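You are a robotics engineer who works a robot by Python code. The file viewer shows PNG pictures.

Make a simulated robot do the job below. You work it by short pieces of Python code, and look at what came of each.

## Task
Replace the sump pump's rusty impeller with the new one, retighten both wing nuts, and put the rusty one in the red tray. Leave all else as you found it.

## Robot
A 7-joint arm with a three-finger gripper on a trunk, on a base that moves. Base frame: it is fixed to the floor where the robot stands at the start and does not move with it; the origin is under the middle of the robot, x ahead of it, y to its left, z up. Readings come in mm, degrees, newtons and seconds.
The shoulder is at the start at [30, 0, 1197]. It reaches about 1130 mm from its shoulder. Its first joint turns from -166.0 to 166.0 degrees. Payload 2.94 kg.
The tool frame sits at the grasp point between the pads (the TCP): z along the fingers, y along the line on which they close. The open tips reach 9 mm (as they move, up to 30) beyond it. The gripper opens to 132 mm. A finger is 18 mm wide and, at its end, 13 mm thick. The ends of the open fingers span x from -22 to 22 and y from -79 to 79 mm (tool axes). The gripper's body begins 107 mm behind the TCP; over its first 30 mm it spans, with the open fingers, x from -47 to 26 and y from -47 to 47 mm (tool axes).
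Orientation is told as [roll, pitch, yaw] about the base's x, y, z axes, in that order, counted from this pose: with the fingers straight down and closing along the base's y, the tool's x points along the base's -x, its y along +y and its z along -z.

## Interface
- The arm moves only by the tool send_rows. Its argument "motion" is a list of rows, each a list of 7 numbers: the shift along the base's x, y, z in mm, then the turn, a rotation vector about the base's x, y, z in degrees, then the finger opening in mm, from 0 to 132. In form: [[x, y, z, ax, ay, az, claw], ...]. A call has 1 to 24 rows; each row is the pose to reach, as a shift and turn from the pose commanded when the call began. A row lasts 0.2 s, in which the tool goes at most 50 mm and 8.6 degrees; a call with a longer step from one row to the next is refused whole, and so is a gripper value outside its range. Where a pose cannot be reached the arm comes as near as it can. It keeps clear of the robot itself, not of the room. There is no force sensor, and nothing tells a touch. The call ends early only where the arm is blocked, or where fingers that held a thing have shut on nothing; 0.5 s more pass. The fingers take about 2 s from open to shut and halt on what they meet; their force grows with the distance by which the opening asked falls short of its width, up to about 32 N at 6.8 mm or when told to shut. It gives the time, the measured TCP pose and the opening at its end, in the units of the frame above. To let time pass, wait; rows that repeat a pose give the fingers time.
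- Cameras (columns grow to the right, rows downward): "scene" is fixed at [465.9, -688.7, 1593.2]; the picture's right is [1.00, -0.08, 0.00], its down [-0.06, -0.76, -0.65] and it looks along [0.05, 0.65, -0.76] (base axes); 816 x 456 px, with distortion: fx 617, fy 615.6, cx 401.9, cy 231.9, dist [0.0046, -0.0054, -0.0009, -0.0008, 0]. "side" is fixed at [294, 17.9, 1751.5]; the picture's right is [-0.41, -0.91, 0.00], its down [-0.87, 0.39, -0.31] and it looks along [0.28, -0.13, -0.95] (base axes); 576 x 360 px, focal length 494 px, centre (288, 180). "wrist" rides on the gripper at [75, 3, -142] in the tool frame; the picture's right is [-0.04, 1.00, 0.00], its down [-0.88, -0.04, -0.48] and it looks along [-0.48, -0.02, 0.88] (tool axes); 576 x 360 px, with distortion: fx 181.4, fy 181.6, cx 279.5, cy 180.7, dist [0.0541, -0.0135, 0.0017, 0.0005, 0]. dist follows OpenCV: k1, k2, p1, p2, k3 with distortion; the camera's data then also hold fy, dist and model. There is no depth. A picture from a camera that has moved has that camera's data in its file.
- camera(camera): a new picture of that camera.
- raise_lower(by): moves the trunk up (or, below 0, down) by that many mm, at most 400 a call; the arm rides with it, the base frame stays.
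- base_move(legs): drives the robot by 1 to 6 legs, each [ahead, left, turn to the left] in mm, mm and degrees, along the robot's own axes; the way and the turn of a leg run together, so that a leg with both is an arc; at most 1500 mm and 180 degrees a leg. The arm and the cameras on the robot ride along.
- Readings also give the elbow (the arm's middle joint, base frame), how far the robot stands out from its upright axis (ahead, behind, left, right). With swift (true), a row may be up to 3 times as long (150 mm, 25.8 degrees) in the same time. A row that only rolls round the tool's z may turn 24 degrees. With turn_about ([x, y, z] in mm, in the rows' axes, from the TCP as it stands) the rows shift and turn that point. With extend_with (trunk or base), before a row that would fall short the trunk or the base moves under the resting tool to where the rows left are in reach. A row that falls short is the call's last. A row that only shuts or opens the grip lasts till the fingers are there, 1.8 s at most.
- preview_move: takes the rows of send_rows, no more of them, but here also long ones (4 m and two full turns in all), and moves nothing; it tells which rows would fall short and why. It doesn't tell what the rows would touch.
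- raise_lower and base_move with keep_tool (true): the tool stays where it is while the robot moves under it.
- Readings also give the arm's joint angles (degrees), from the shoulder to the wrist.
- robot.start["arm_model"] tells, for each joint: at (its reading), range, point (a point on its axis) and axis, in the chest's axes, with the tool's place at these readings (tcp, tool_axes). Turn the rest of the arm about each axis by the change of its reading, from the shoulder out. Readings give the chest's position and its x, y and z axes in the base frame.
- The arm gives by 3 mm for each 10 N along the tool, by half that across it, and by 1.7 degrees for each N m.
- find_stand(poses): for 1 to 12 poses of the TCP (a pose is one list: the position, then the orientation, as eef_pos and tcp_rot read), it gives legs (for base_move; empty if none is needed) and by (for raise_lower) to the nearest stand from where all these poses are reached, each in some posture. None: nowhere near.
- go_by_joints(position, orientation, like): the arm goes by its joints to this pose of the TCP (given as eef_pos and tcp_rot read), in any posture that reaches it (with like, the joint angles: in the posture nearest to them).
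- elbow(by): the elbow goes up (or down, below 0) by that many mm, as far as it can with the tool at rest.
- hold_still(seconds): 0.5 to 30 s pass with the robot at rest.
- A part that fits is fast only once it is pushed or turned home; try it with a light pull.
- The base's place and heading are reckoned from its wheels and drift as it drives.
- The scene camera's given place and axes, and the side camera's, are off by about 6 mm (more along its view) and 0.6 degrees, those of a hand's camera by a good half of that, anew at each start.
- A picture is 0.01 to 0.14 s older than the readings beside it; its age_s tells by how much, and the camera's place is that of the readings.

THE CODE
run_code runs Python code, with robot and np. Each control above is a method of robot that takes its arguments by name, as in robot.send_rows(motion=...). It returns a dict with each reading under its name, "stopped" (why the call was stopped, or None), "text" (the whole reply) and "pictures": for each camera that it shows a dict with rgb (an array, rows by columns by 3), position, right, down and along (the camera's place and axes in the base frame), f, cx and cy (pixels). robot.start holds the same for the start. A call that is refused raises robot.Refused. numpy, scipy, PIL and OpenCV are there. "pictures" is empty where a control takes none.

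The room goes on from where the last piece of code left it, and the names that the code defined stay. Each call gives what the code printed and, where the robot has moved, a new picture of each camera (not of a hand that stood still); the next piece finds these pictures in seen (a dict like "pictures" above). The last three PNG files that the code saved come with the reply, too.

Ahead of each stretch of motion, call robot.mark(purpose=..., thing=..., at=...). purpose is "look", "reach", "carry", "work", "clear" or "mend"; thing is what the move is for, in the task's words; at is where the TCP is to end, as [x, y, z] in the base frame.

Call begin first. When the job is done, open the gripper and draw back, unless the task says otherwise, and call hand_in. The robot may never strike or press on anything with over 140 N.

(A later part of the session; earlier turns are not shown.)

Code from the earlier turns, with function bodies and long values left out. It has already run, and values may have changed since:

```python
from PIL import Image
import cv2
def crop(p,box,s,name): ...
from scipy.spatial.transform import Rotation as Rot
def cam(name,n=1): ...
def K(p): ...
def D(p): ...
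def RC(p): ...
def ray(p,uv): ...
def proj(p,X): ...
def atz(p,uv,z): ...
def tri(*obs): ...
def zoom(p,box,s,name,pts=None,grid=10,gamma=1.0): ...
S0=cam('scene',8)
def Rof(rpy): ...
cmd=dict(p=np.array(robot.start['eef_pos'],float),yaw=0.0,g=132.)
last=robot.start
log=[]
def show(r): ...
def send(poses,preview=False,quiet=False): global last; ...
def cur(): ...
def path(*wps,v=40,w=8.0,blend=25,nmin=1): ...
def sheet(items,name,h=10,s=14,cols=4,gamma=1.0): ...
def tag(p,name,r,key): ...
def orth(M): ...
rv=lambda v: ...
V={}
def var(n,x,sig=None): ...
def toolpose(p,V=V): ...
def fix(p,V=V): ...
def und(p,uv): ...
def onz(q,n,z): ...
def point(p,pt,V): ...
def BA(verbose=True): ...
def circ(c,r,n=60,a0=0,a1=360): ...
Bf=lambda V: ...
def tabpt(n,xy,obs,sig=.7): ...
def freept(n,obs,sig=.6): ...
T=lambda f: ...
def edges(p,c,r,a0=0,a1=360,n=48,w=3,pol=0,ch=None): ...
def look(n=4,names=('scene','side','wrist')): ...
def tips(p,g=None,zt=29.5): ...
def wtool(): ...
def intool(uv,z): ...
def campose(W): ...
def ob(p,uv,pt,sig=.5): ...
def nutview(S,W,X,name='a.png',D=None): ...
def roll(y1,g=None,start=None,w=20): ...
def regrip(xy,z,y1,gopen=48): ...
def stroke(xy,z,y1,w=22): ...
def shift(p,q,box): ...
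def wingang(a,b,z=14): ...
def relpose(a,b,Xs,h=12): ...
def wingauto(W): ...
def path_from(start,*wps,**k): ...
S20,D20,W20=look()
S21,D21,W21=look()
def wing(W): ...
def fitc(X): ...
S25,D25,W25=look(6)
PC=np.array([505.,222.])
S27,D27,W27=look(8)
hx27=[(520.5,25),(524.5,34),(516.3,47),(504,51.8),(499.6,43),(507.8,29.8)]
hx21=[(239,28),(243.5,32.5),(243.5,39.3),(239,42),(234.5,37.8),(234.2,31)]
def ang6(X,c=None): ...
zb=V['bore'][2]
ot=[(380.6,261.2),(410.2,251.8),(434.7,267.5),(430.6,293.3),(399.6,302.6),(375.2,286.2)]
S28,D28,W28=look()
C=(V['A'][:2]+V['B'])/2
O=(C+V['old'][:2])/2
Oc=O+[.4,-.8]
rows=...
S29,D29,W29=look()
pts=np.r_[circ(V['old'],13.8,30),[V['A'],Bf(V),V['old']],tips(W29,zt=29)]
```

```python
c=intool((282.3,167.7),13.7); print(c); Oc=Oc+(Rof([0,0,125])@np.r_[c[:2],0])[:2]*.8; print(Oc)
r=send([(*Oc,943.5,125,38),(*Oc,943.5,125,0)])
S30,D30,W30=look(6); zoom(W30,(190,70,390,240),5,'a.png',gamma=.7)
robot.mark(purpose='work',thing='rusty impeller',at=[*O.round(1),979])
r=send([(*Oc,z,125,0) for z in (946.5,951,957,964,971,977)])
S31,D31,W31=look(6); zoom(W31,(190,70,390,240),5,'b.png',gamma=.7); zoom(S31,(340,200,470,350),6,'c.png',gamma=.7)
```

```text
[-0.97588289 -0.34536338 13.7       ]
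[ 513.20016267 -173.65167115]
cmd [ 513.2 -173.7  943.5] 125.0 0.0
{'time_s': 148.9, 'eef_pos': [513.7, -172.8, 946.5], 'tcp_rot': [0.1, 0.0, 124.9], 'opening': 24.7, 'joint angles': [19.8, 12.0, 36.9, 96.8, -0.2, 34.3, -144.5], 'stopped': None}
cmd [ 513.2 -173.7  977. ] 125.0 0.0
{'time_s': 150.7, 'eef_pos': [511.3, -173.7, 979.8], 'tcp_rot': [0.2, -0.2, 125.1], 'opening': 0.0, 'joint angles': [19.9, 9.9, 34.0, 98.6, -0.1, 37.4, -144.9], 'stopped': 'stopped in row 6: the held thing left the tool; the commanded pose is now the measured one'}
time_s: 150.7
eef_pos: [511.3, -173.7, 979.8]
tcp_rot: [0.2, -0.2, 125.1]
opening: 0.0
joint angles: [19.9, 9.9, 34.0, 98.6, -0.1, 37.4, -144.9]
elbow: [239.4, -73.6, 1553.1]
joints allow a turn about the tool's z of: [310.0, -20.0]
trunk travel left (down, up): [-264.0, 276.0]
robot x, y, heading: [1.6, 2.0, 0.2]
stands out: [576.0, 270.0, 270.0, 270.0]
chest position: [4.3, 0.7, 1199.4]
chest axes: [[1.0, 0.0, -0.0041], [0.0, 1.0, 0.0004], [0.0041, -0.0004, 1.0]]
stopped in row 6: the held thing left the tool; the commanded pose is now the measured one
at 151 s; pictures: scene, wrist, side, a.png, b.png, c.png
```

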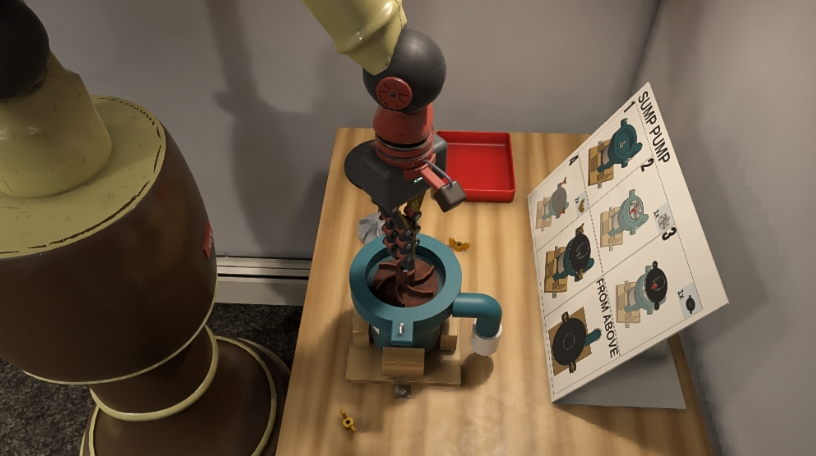

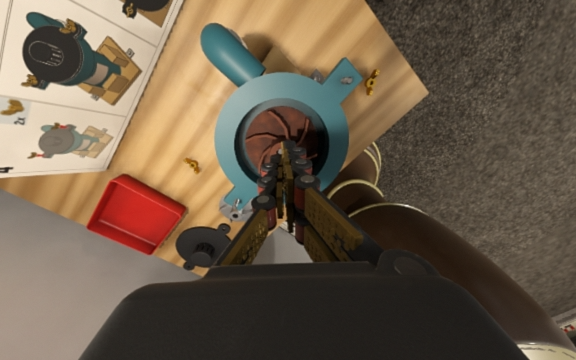

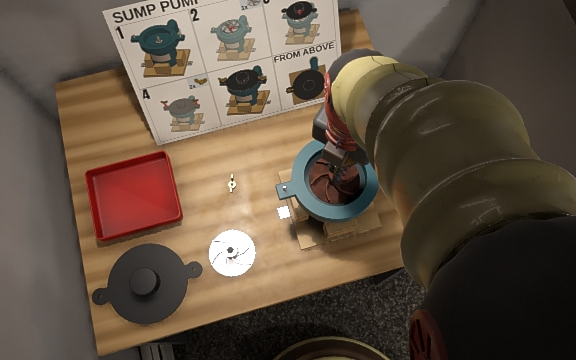

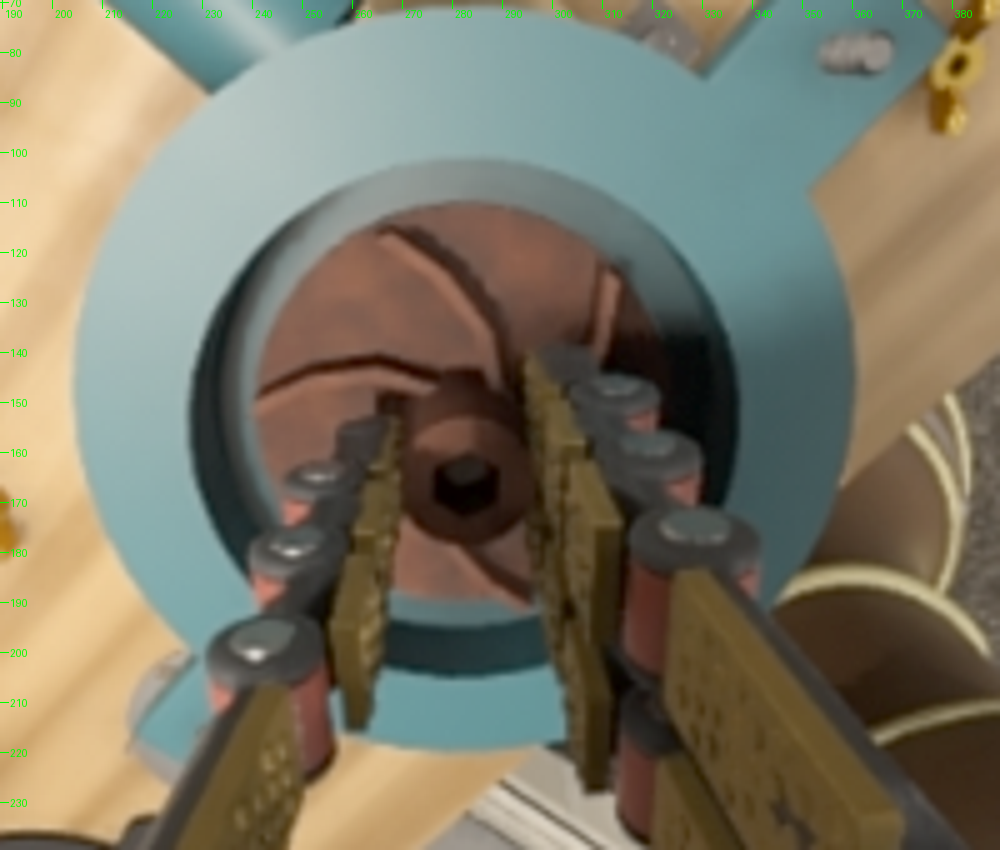

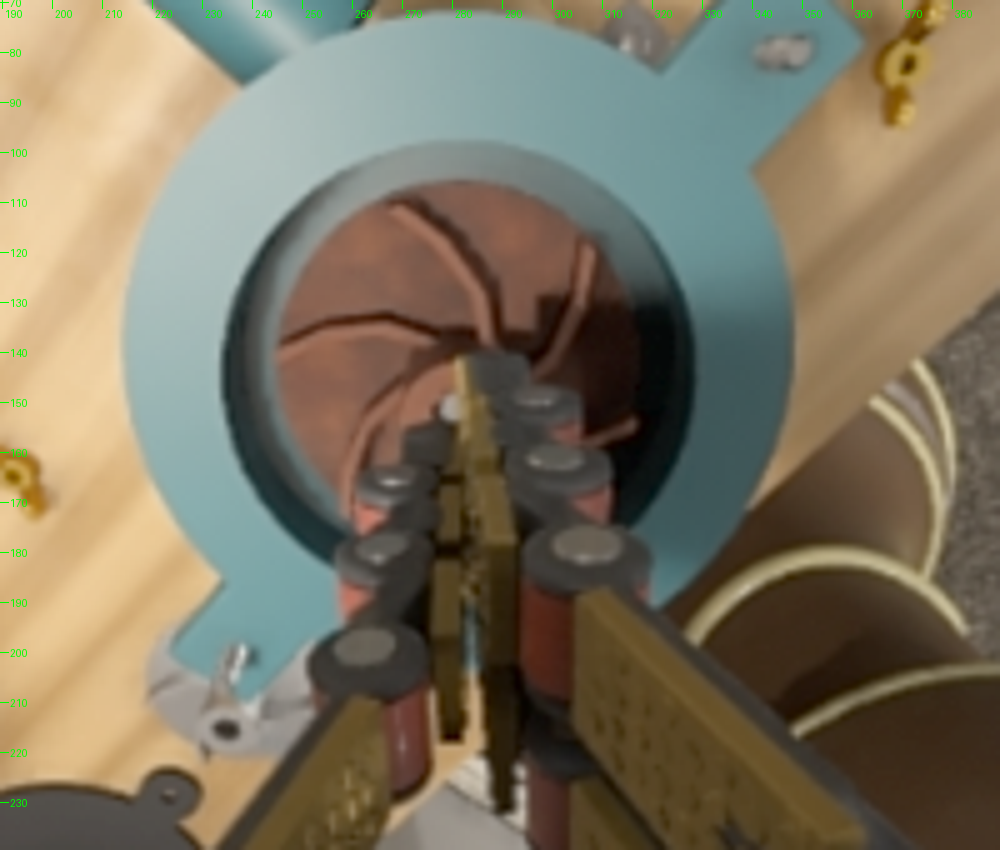

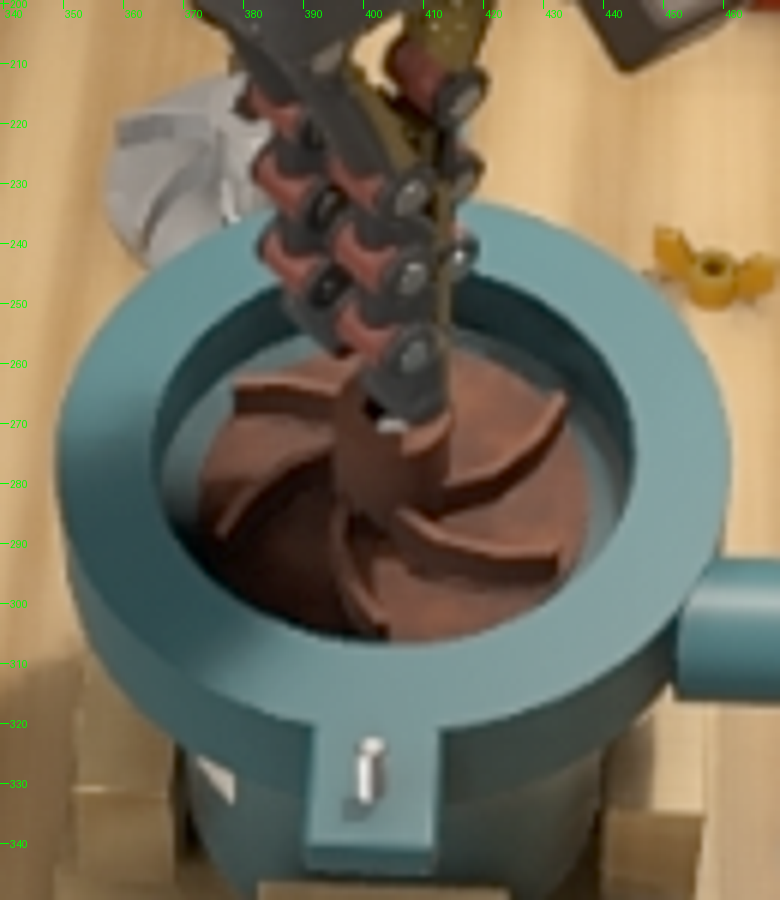

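```python
s1,s2,s3=V['s1'],V['s2'],V['s3']
def rect(p,n=(1260,920)):
    q=fix(p); a,b=np.meshgrid(np.linspace(0,1,n[0]),np.linspace(1,0,n[1])); X=s2+a[...,None]*(s1-s2)+b[...,None]*(s3-s2)
    c=(X.reshape(-1,3)-q['position'])@RC(q).T; ok=(c[:,2]>0)&(np.hypot(c[:,0],c[:,1])/c[:,2]<1.9)
    uv=proj(q,X.reshape(-1,3)); uv[~ok]=-10; uv=uv.reshape(n[1],n[0],2).astype(np.float32)
    return cv2.remap(p['rgb'],uv[...,0],uv[...,1],cv2.INTER_CUBIC)
Image.fromarray(rect(W20)).save('a.png'); Image.fromarray(rect(S0)).save('b.png')
a=zoom(S27,(368,245,442,312),9,'/tmp/t.jpg',gamma=.7,grid=5); b=zoom(S31,(368,245,442,312),9,'/tmp/t.jpg',gamma=.7,grid=5)
c=zoom(S29,(368,245,442,312),9,'/tmp/t.jpg',gamma=.7,grid=5); d=zoom(S30,(368,245,442,312),9,'/tmp/t.jpg',gamma=.7,grid=5)
def tile(ims,name,cols=2):
    w=max(i.width for i in ims)+4;h=max(i.height for i in ims)+4; o=Image.new('RGB',(w*cols,h*(-(-len(ims)//cols))))
    for k,i in enumerate(ims): o.paste(i,(w*(k%cols),h*(k//cols)))
    o.save(name)
tile([a,b,c,d],'c.png')
```

```text
at 151 s; pictures: a.png, b.png, c.png
```

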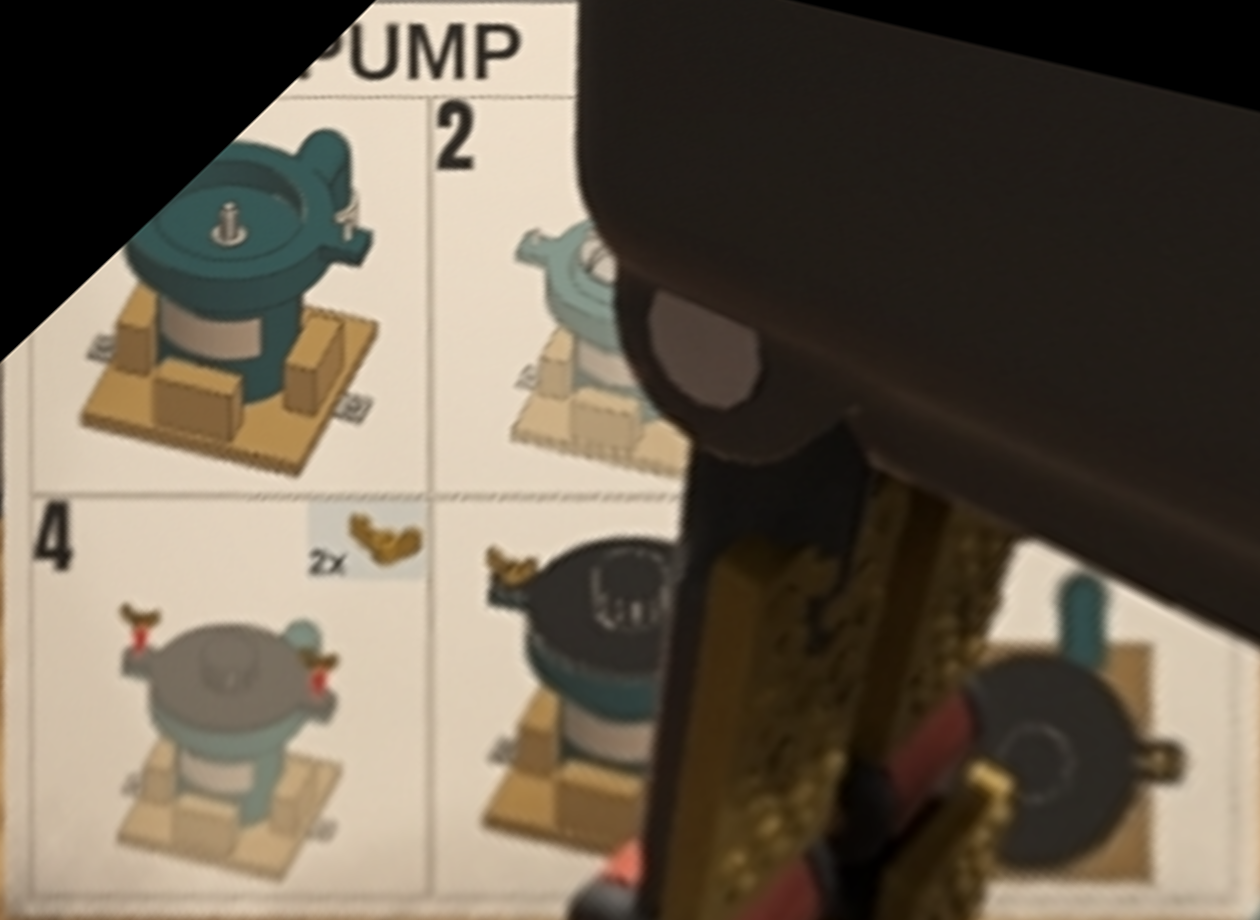

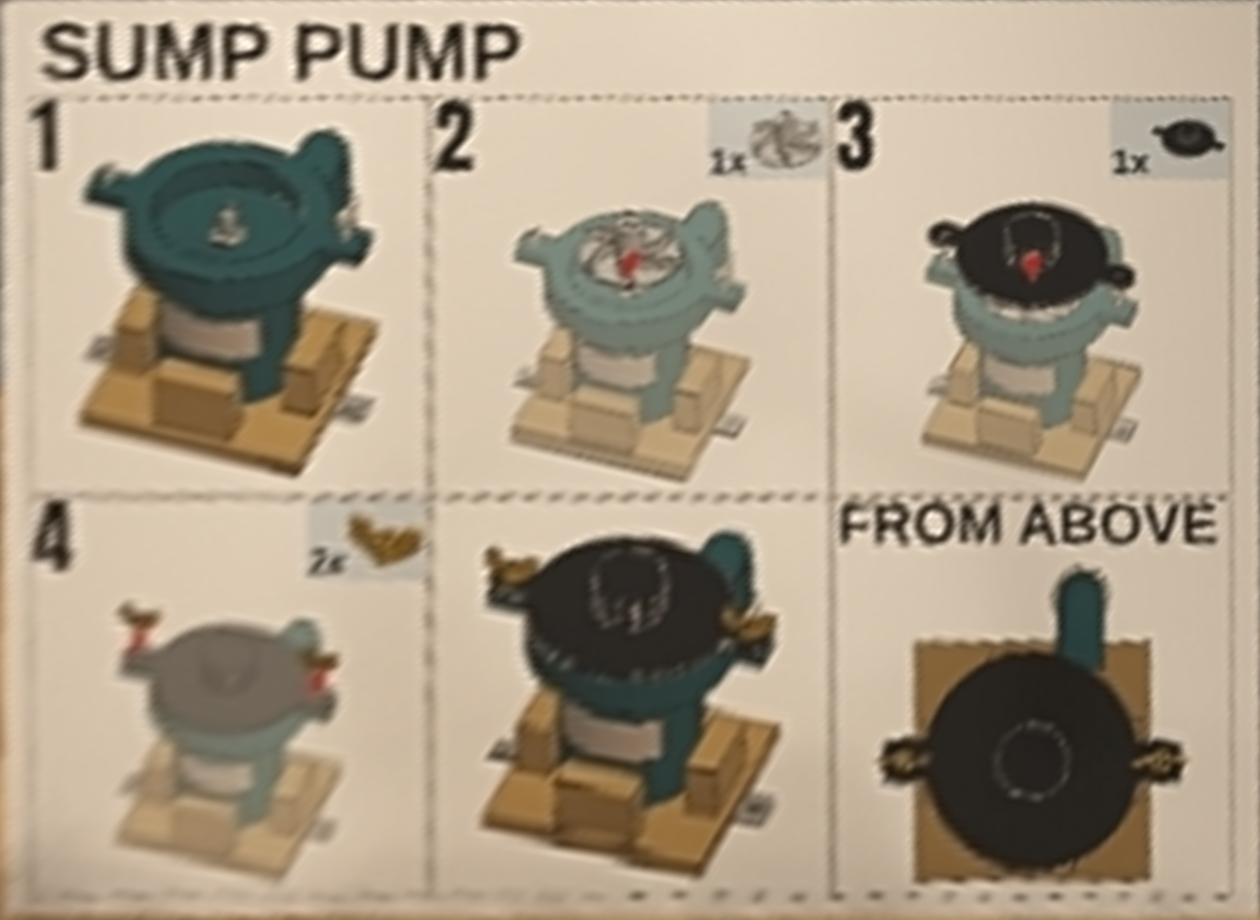

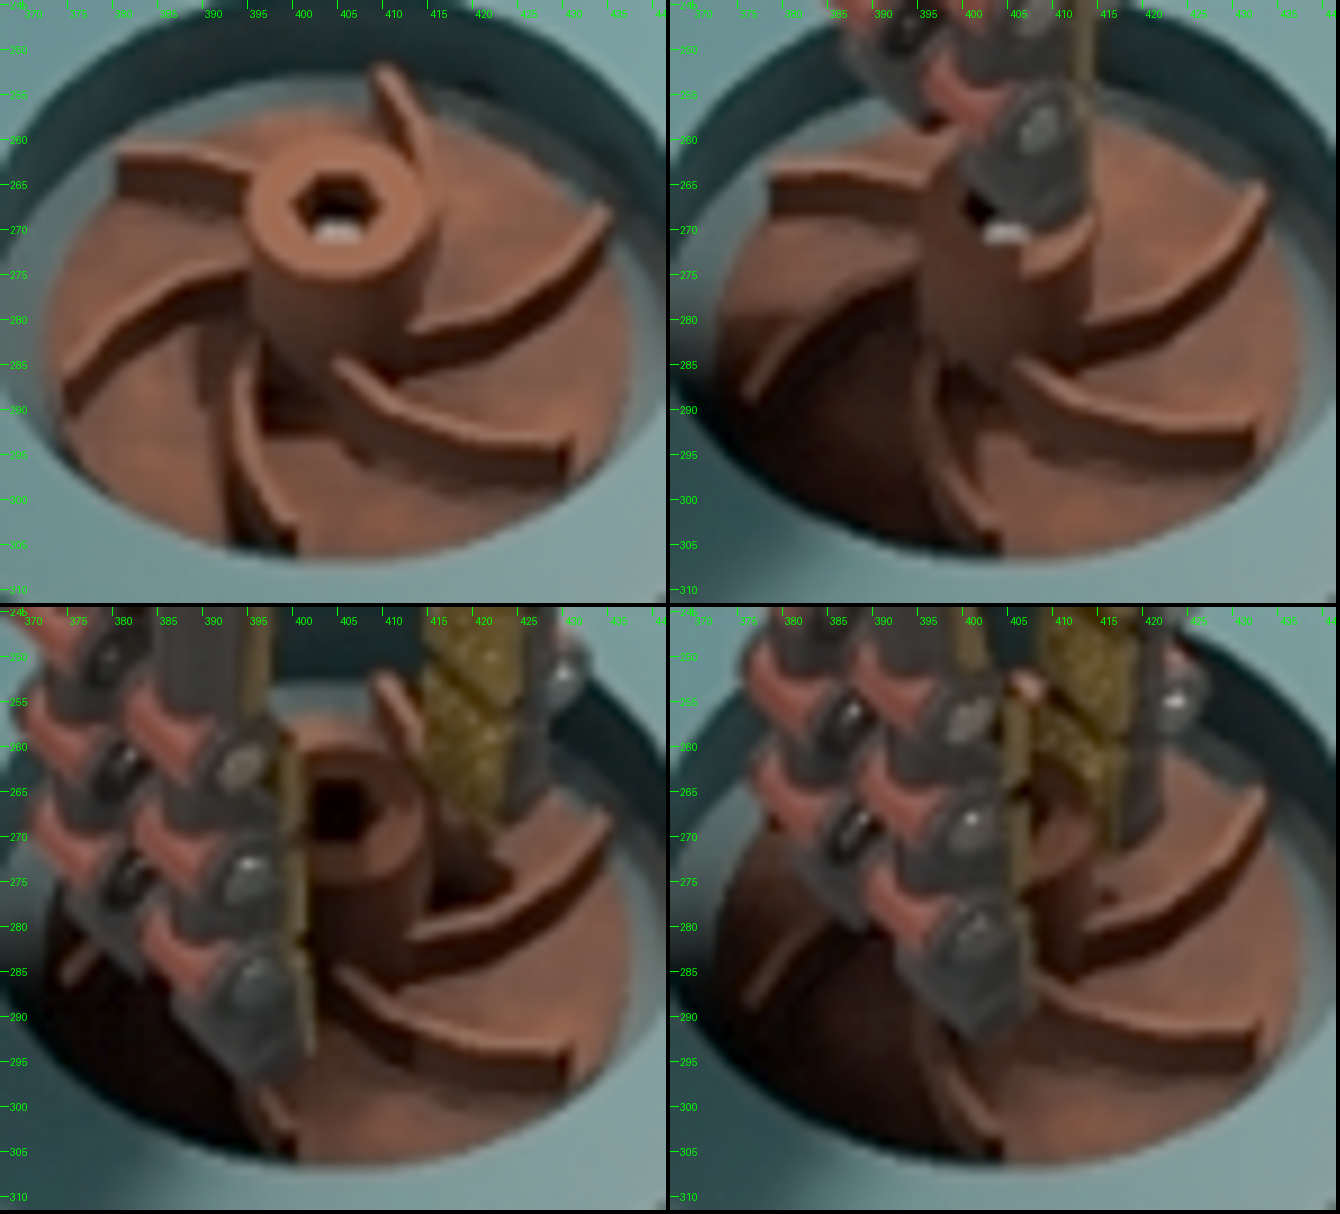

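```python
ot2=[(378.8,263.7),(433.2,265.2),(432.3,291.2),(403.3,302.8),(376.5,288.6)]
print(ang6([atz(fix(S31),u,912) for u in ot2],np.array([513.4,-173.5,912]))); print(campose(W31))
cmd['p']=np.array([511.8,-173.7,979.6]); cmd['yaw']=125.1
TILT=[None]
def send(poses,preview=False,quiet=False,tilt=None):
    global last
    rows=[]; n=len(poses)
    for i,(x,y,z,yaw,g) in enumerate(poses):
        w=np.array([0,0,yaw-cmd['yaw']])
        if tilt is not None: w=(Rot.from_rotvec(np.r_[tilt,0]*(i+1)/n,degrees=True)*Rot.from_rotvec(w,degrees=True)).as_rotvec(degrees=True)
        rows.append([float(v) for v in (*(np.array([x,y,z])-cmd['p']),*w,g)])
    if preview:
        r=robot.preview_move(motion=rows); print(r['text']); return r
    r=robot.send_rows(motion=rows); last=r
    cmd['p']=np.array(poses[-1][:3],float); cmd['yaw']=float(poses[-1][3]); cmd['g']=float(poses[-1][4])
    log.append((dict(cmd),{k:r[k] for k in ['time_s','eef_pos','tcp_rot','opening','joint angles','stopped']}))
    if not quiet: print('cmd',cmd['p'].round(1),round(cmd['yaw'],1),cmd['g']); show(r)
    if r['stopped']: print(r['text'])
    return r
robot.mark(purpose='mend',thing='rusty impeller',at=[*O.round(1),945])
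Oc=O.copy()
r=send([(511.8,-173.7,979.6,125.1,44)]+path_from((511.8,-173.7,979.6,125.1,44),(*Oc,944,119,44),v=14),tilt=[-.15,.15])
S32,D32,W32=look(6)
pts=np.r_[circ(V['old'],13.8,30),[V['A'],Bf(V),V['old']],tips(W32,zt=29)]
zoom(W32,(230,100,340,205),10,'b.png',pts=proj(fix(W32),pts),gamma=.6,grid=5); print(proj(fix(W32),[V['A'],Bf(V),V['old']]),campose(W32))
```

```text
('angle', np.float64(21.9), 'r', array([43.7, 44.4, 44.5, 44.1, 44.2]), 'each', array([23.1, 21.9, 20.8, 21.5, 22.4]), 'c', array([ 513.4, -173.5,  912. ]))
(array([ 511. , -172.6,  979.8]), array([1.5000e-01, 3.0000e-02, 1.2511e+02]))
cmd [ 513.  -173.6  944. ] 119.0 44.0
{'time_s': 153.2, 'eef_pos': [513.1, -172.8, 943.6], 'tcp_rot': [0.4, 0.0, 119.2], 'opening': 44.0, 'joint angles': [19.7, 12.8, 35.8, 97.6, -0.4, 33.8, -138.6], 'stopped': None}
[[357.88681339  70.93049635]
 [235.53598305 230.98907948]
 [283.12440682 167.62821983]] (array([ 511.5, -170.4,  943.3]), array([ 2.8000e-01, -4.0000e-02,  1.1924e+02]))
at 153 s; pictures: scene, wrist, side, b.png
```

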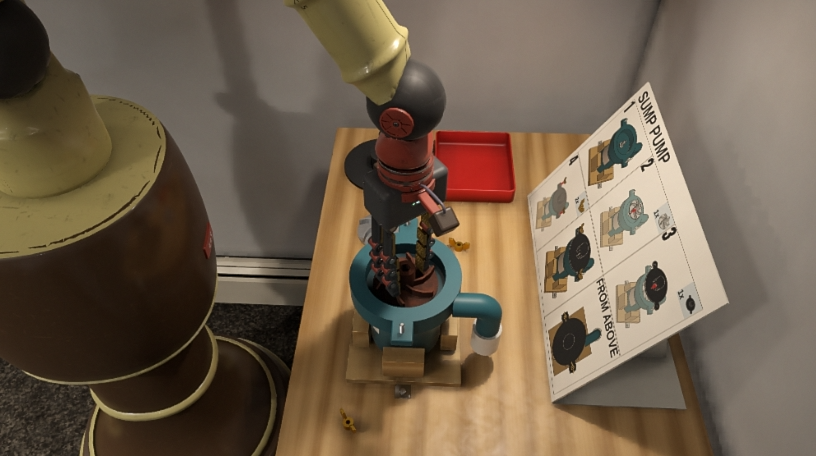

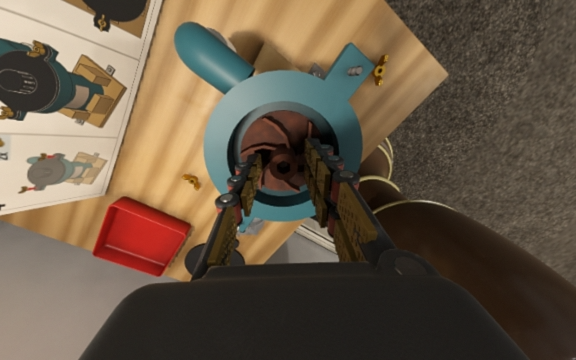

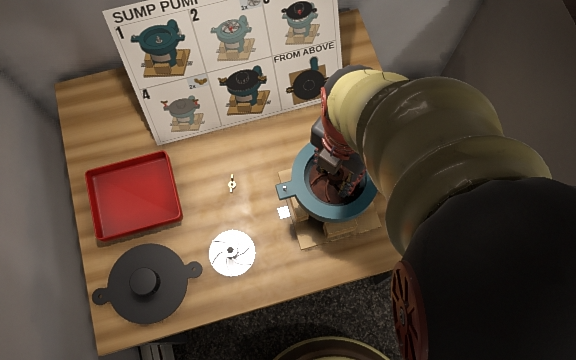

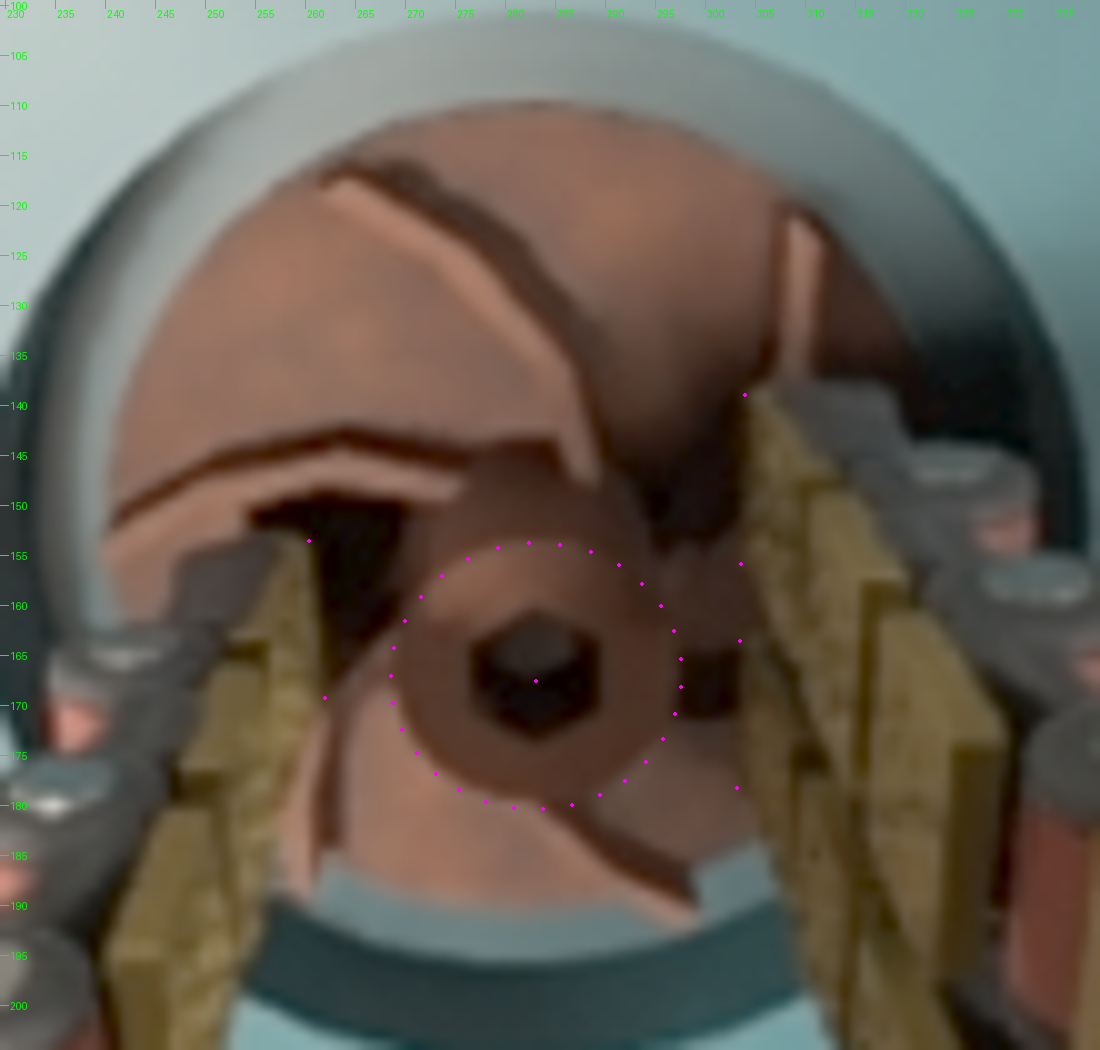

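```python
c=intool((283.1,166.9),10.5); print(c); Oc=Oc+(Rof([0,0,119])@np.r_[c[0],c[1]-.35,0])[:2]; print(Oc)
r=send([(*Oc,944.5,119,36),(*Oc,944.5,119,0)],tilt=[-.2,0])
S33,D33,W33=look(6)
robot.mark(purpose='work',thing='rusty impeller',at=[*O.round(1),979])
r=send([(*Oc,944.5,115.5,0),(*Oc,945.5,113,0),(*Oc,948,113,0),(*Oc,951,113,0)])
S34,D34,W34=look(6)
tile([zoom(w,(230,100,340,205),6,'/tmp/t.jpg',gamma=.6) for w in (W33,W34)]+[zoom(s,(368,240,442,312),9,'/tmp/t.jpg',gamma=.7,grid=5) for s in (S33,S34)],'a.png')
```

```text
[ 1.27431531  0.43914112 10.5       ]
[ 513.56146906 -174.80741991]
cmd [ 513.6 -174.8  944.5] 119.0 0.0
{'time_s': 154.2, 'eef_pos': [513.7, -173.8, 943.4], 'tcp_rot': [0.7, 0.1, 118.9], 'opening': 24.2, 'joint angles': [19.6, 13.0, 35.7, 97.4, -0.9, 34.1, -137.7], 'stopped': None}
cmd [ 513.6 -174.8  951. ] 113.0 0.0
{'time_s': 155.4, 'eef_pos': [513.7, -173.5, 949.6], 'tcp_rot': [0.6, 0.1, 113.1], 'opening': 24.2, 'joint angles': [19.7, 12.3, 35.5, 97.7, -0.8, 34.6, -132.0], 'stopped': None}
at 155 s; pictures: scene, wrist, side, a.png
```

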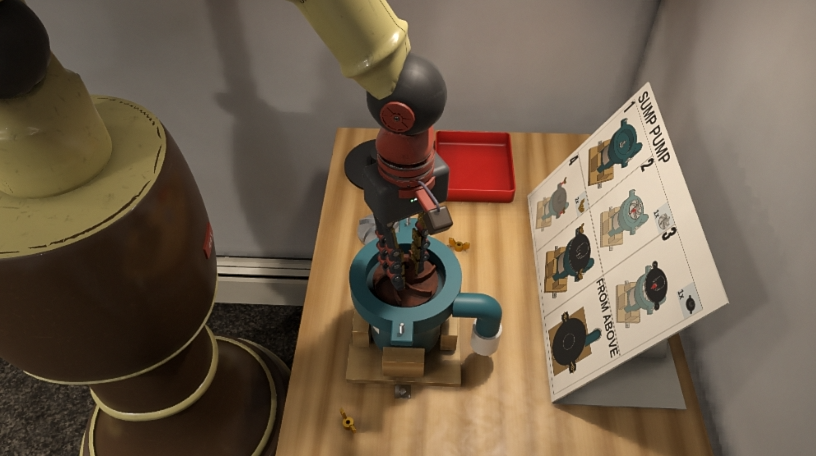

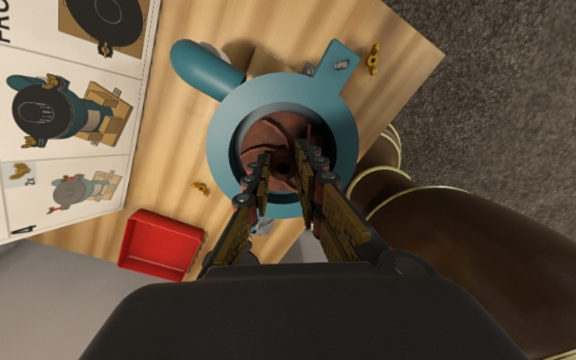

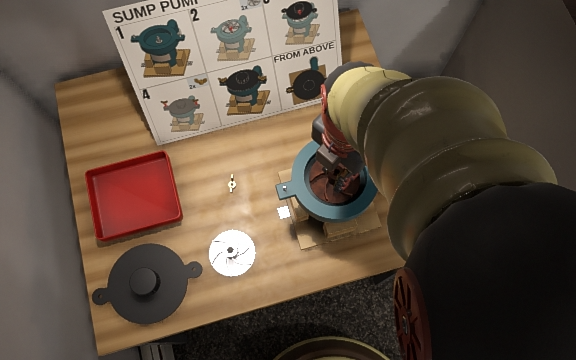

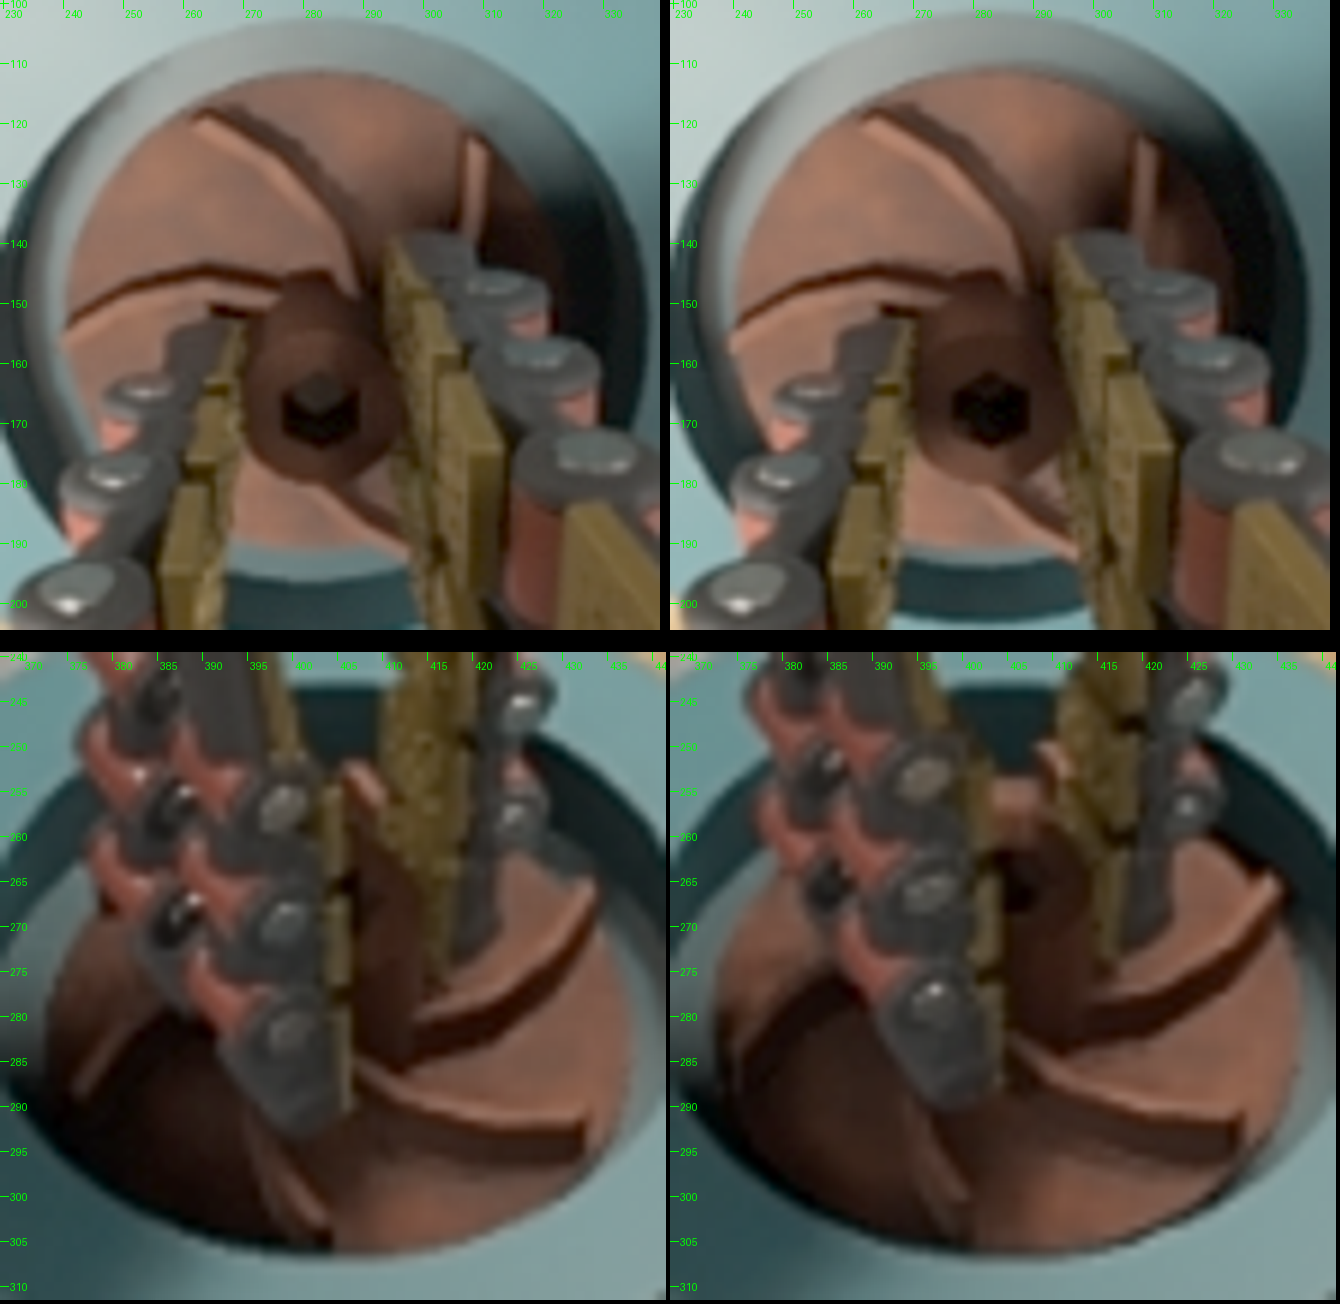

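```python
r=send([(*Oc,z,113,0) for z in (955,961,968,974,978)],tilt=[.32,-.47])
S35,D35,W35=look(6)
tile([zoom(W35,(210,80,360,220),4.4,'/tmp/t.jpg',gamma=.6),zoom(S35,(358,225,452,312),7,'/tmp/t.jpg',gamma=.7,grid=5)],'a.png'); print(campose(W35),shift(W34,W35,(250,112,312,150)))
```

```text
cmd [ 513.6 -174.8  978. ] 113.0 0.0
{'time_s': 156.8, 'eef_pos': [514.2, -173.1, 977.0], 'tcp_rot': [-0.1, 0.1, 112.9], 'opening': 24.2, 'joint angles': [19.9, 10.0, 34.2, 98.5, 0.3, 37.0, -133.1], 'stopped': None}
(array([ 512.6, -171.4,  975.9]), array([-2.6000e-01,  2.0000e-02,  1.1308e+02])) (array([0.17, 0.19]), 0.937)
at 157 s; pictures: scene, wrist, side, a.png
```

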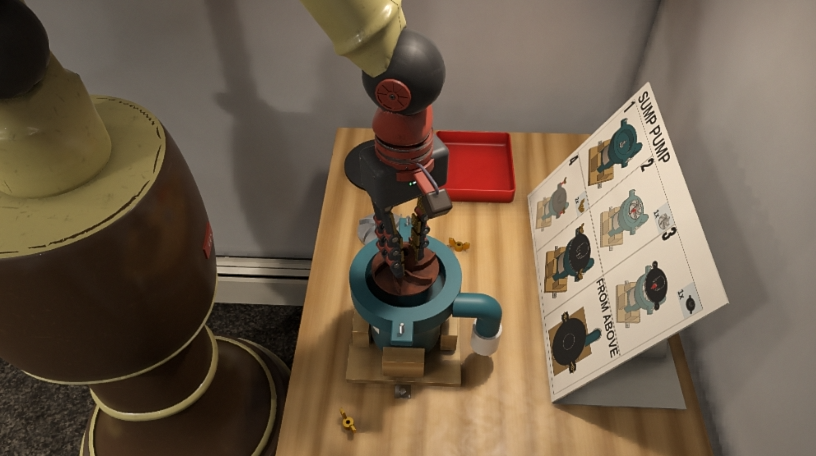

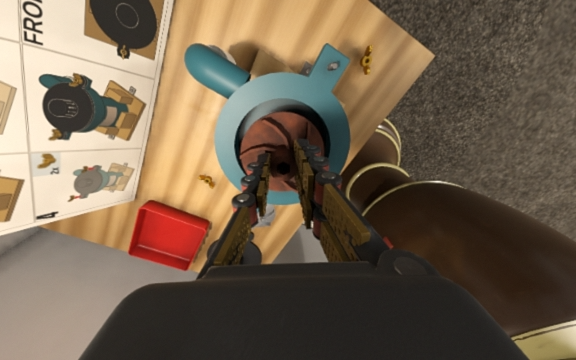

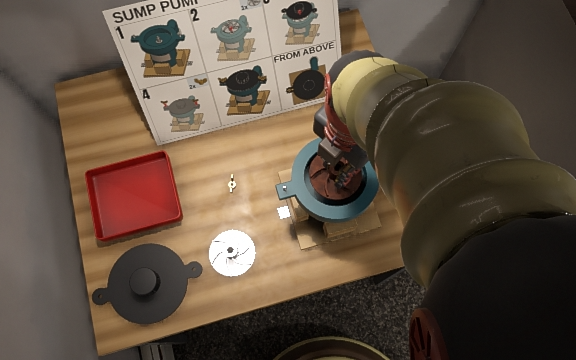

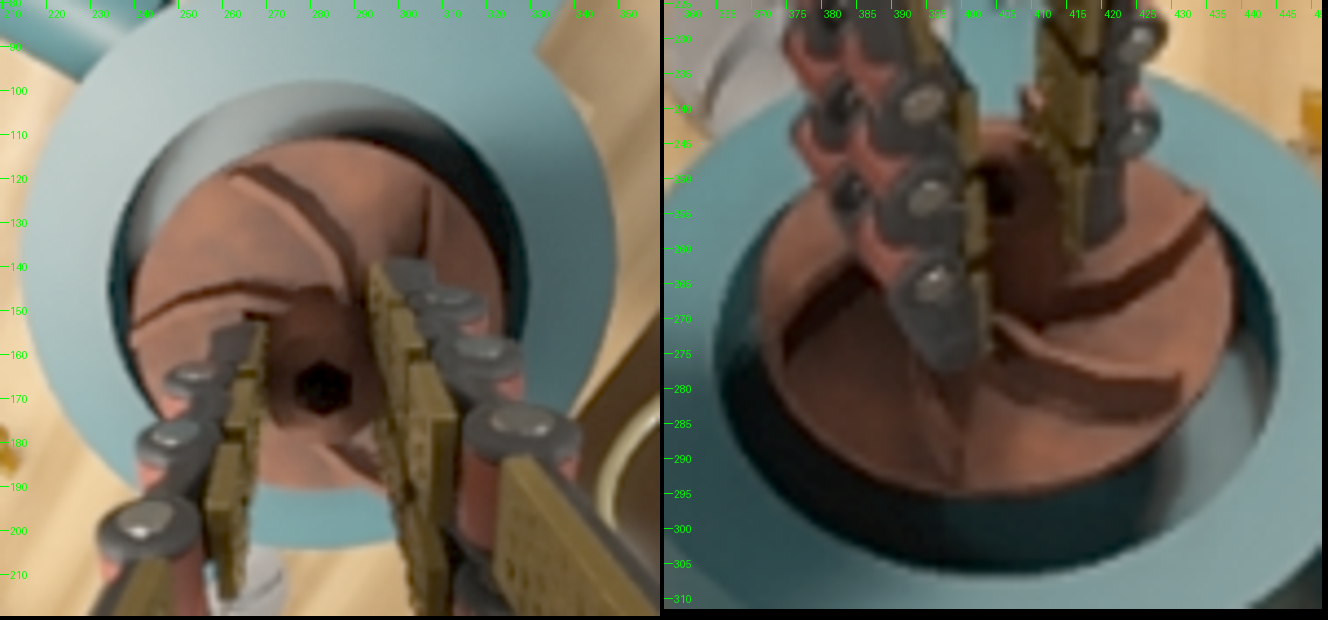

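```python
PT_=np.array([677.5,187.])
robot.mark(purpose='carry',thing='rusty impeller',at=[677.5,188,809])
rows=path((*Oc,1025,113,0),(620,60,1010,126,0),(*PT_,925,133.2,0),(*PT_,824,133.2,0),v=40,blend=40)+[(*PT_,814,133.2,0),(*PT_,809,133.2,0)]
print(np.array(rows).round()); send(rows,preview=True)
r=send(rows)
S36,D36,W36=look(10); print(campose(W36))
tile([zoom(S36,(380,255,430,305),13,'/tmp/t.jpg',gamma=.9,grid=5),zoom(D36,(315,155,355,195),16,'/tmp/t.jpg',gamma=.9,grid=5)],'a.png')
```

```text
[[ 514. -175.  998.  113.    0.]
 [ 523. -153. 1022.  114.    0.]
 [ 540. -117. 1021.  116.    0.]
 [ 556.  -82. 1019.  118.    0.]
 [ 572.  -46. 1017.  120.    0.]
 [ 588.  -10. 1014.  122.    0.]
 [ 604.   25. 1012.  124.    0.]
 [ 620.   60. 1005.  126.    0.]
 [ 635.   93.  988.  128.    0.]
 [ 649.  123.  968.  130.    0.]
 [ 662.  154.  947.  131.    0.]
 [ 674.  179.  921.  133.    0.]
 [ 678.  187.  883.  133.    0.]
 [ 678.  187.  844.  133.    0.]
 [ 678.  187.  824.  133.    0.]
 [ 678.  187.  814.  133.    0.]
 [ 678.  187.  809.  133.    0.]]
every row is in reach
cmd [677.5 187.  809. ] 133.2 0.0
{'time_s': 160.4, 'eef_pos': [678.1, 190.3, 810.9], 'tcp_rot': [0.2, 0.2, 132.9], 'opening': 24.2, 'joint angles': [-16.3, 43.9, 29.9, 68.2, -0.2, 37.6, -116.3], 'stopped': None}
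(array([676.2, 190.3, 810.5]), array([1.2000e-01, 2.4000e-01, 1.3282e+02]))
at 160 s; pictures: scene, wrist, side, a.png
```

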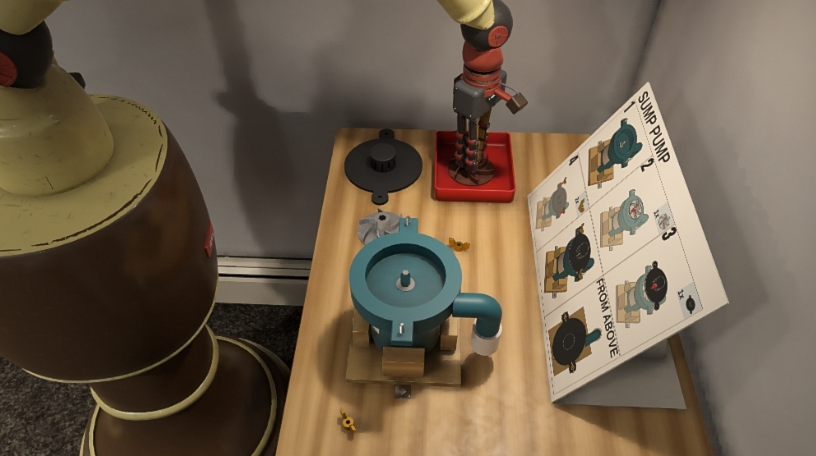

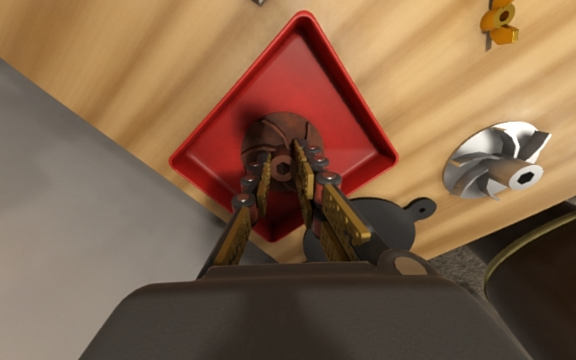

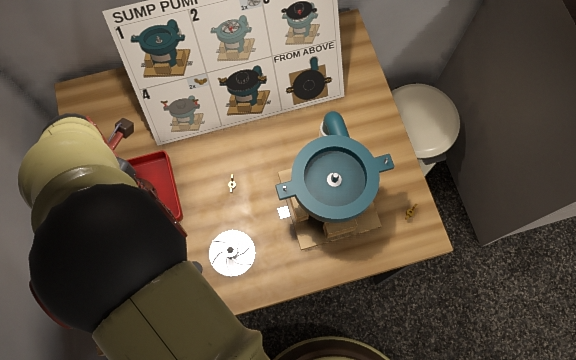

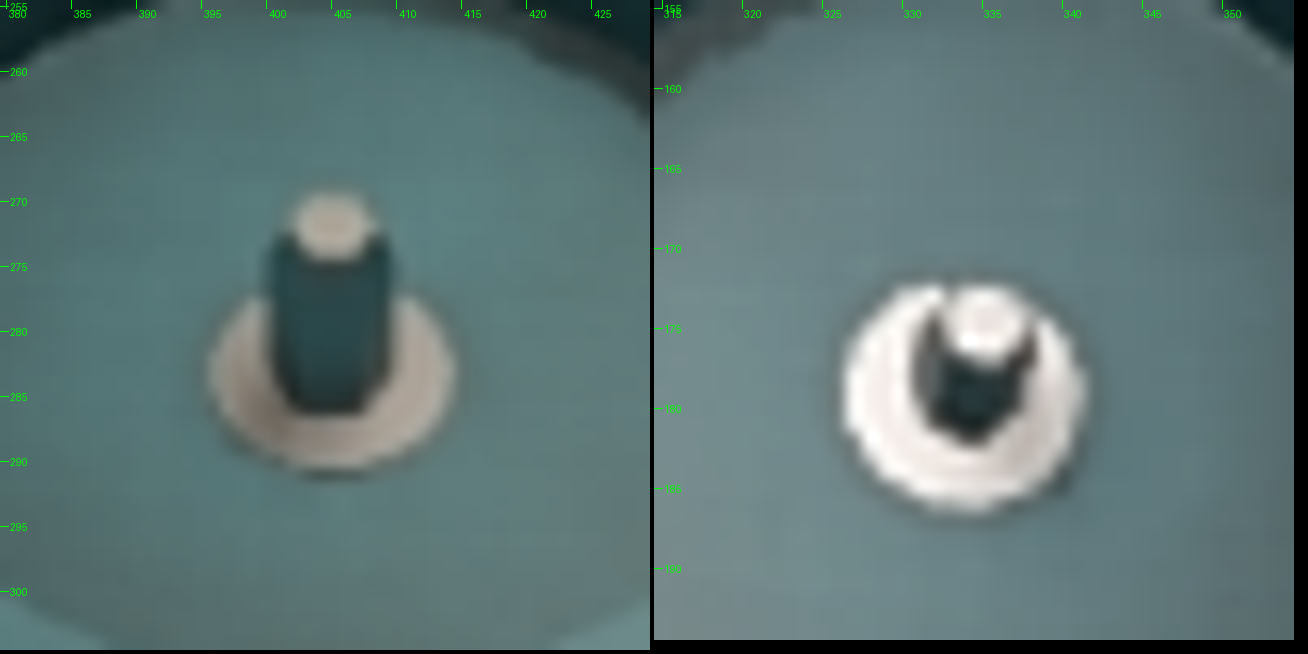

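```python
print('shaft top',tri((fix(S36),(405.1,271.8)),(fix(D36),(335.1,174.5))),'collar',tri((fix(S36),(405,283.1)),(fix(D36),(333.8,179.2))))
robot.mark(purpose='clear',thing='rusty impeller',at=[677.5,188,850])
r=send([(*PT_,810.5,133.2,44)])
Nc=V['bore'][:2]-[0,1.8]
robot.mark(purpose='reach',thing='new impeller',at=[*V['bore'][:2].round(1),807])
rows=[(*PT_,823,133.2,44)]
rows+=path_from(rows[-1],(*PT_,885,133.2,44),(*Nc,885,133.2,44),(*Nc,818,133.2,44),v=38,blend=35)+[(*Nc,807.5,133.2,44)]
print(np.array(rows).round())
r=send(rows)
S37,D37,W37=look(6)
pts=np.r_[circ(V['bore'],13.8,30),[V['bore']],tips(W37,zt=29)]
zoom(W37,(230,100,340,205),10,'b.png',pts=proj(fix(W37),pts),gamma=1,grid=5); print(proj(fix(W37),[V['bore']]),campose(W37))
```

```text
shaft top (array([ 513.2, -173.7,  923.2]), [0.1, 0.1]) collar (array([ 513. , -173.6,  897.2]), [0.1, 0.1])
cmd [677.5 187.  810.5] 133.2 44.0
{'time_s': 161.9, 'eef_pos': [676.8, 186.4, 808.8], 'tcp_rot': [0.2, 0.2, 133.3], 'opening': 43.6, 'joint angles': [-16.2, 43.8, 30.0, 68.3, -0.3, 37.6, -116.9], 'stopped': None}
[[678. 187. 823. 133.  44.]
 [678. 187. 842. 133.  44.]
 [671. 182. 877. 133.  44.]
 [643. 161. 885. 133.  44.]
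 [613. 138. 885. 133.  44.]
 [583. 116. 885. 133.  44.]
 [553.  94. 885. 133.  44.]
 [524.  71. 885. 133.  44.]
 [497.  51. 873. 133.  44.]
 [492.  48. 837. 133.  44.]
 [492.  48. 818. 133.  44.]
 [492.  48. 808. 133.  44.]]
cmd [492.4  47.8 807.5] 133.2 44.0
{'time_s': 164.9, 'eef_pos': [492.5, 48.4, 807.4], 'tcp_rot': [0.2, 0.2, 133.3], 'opening': 43.6, 'joint angles': [-6.0, 21.1, 45.0, 97.3, -0.8, 16.5, -126.6], 'stopped': None}
[[281.88399456 168.68304005]] (array([492. ,  48.3, 807.1]), array([  0.16,   0.16, 133.33]))
at 165 s; pictures: scene, wrist, side, b.png
```

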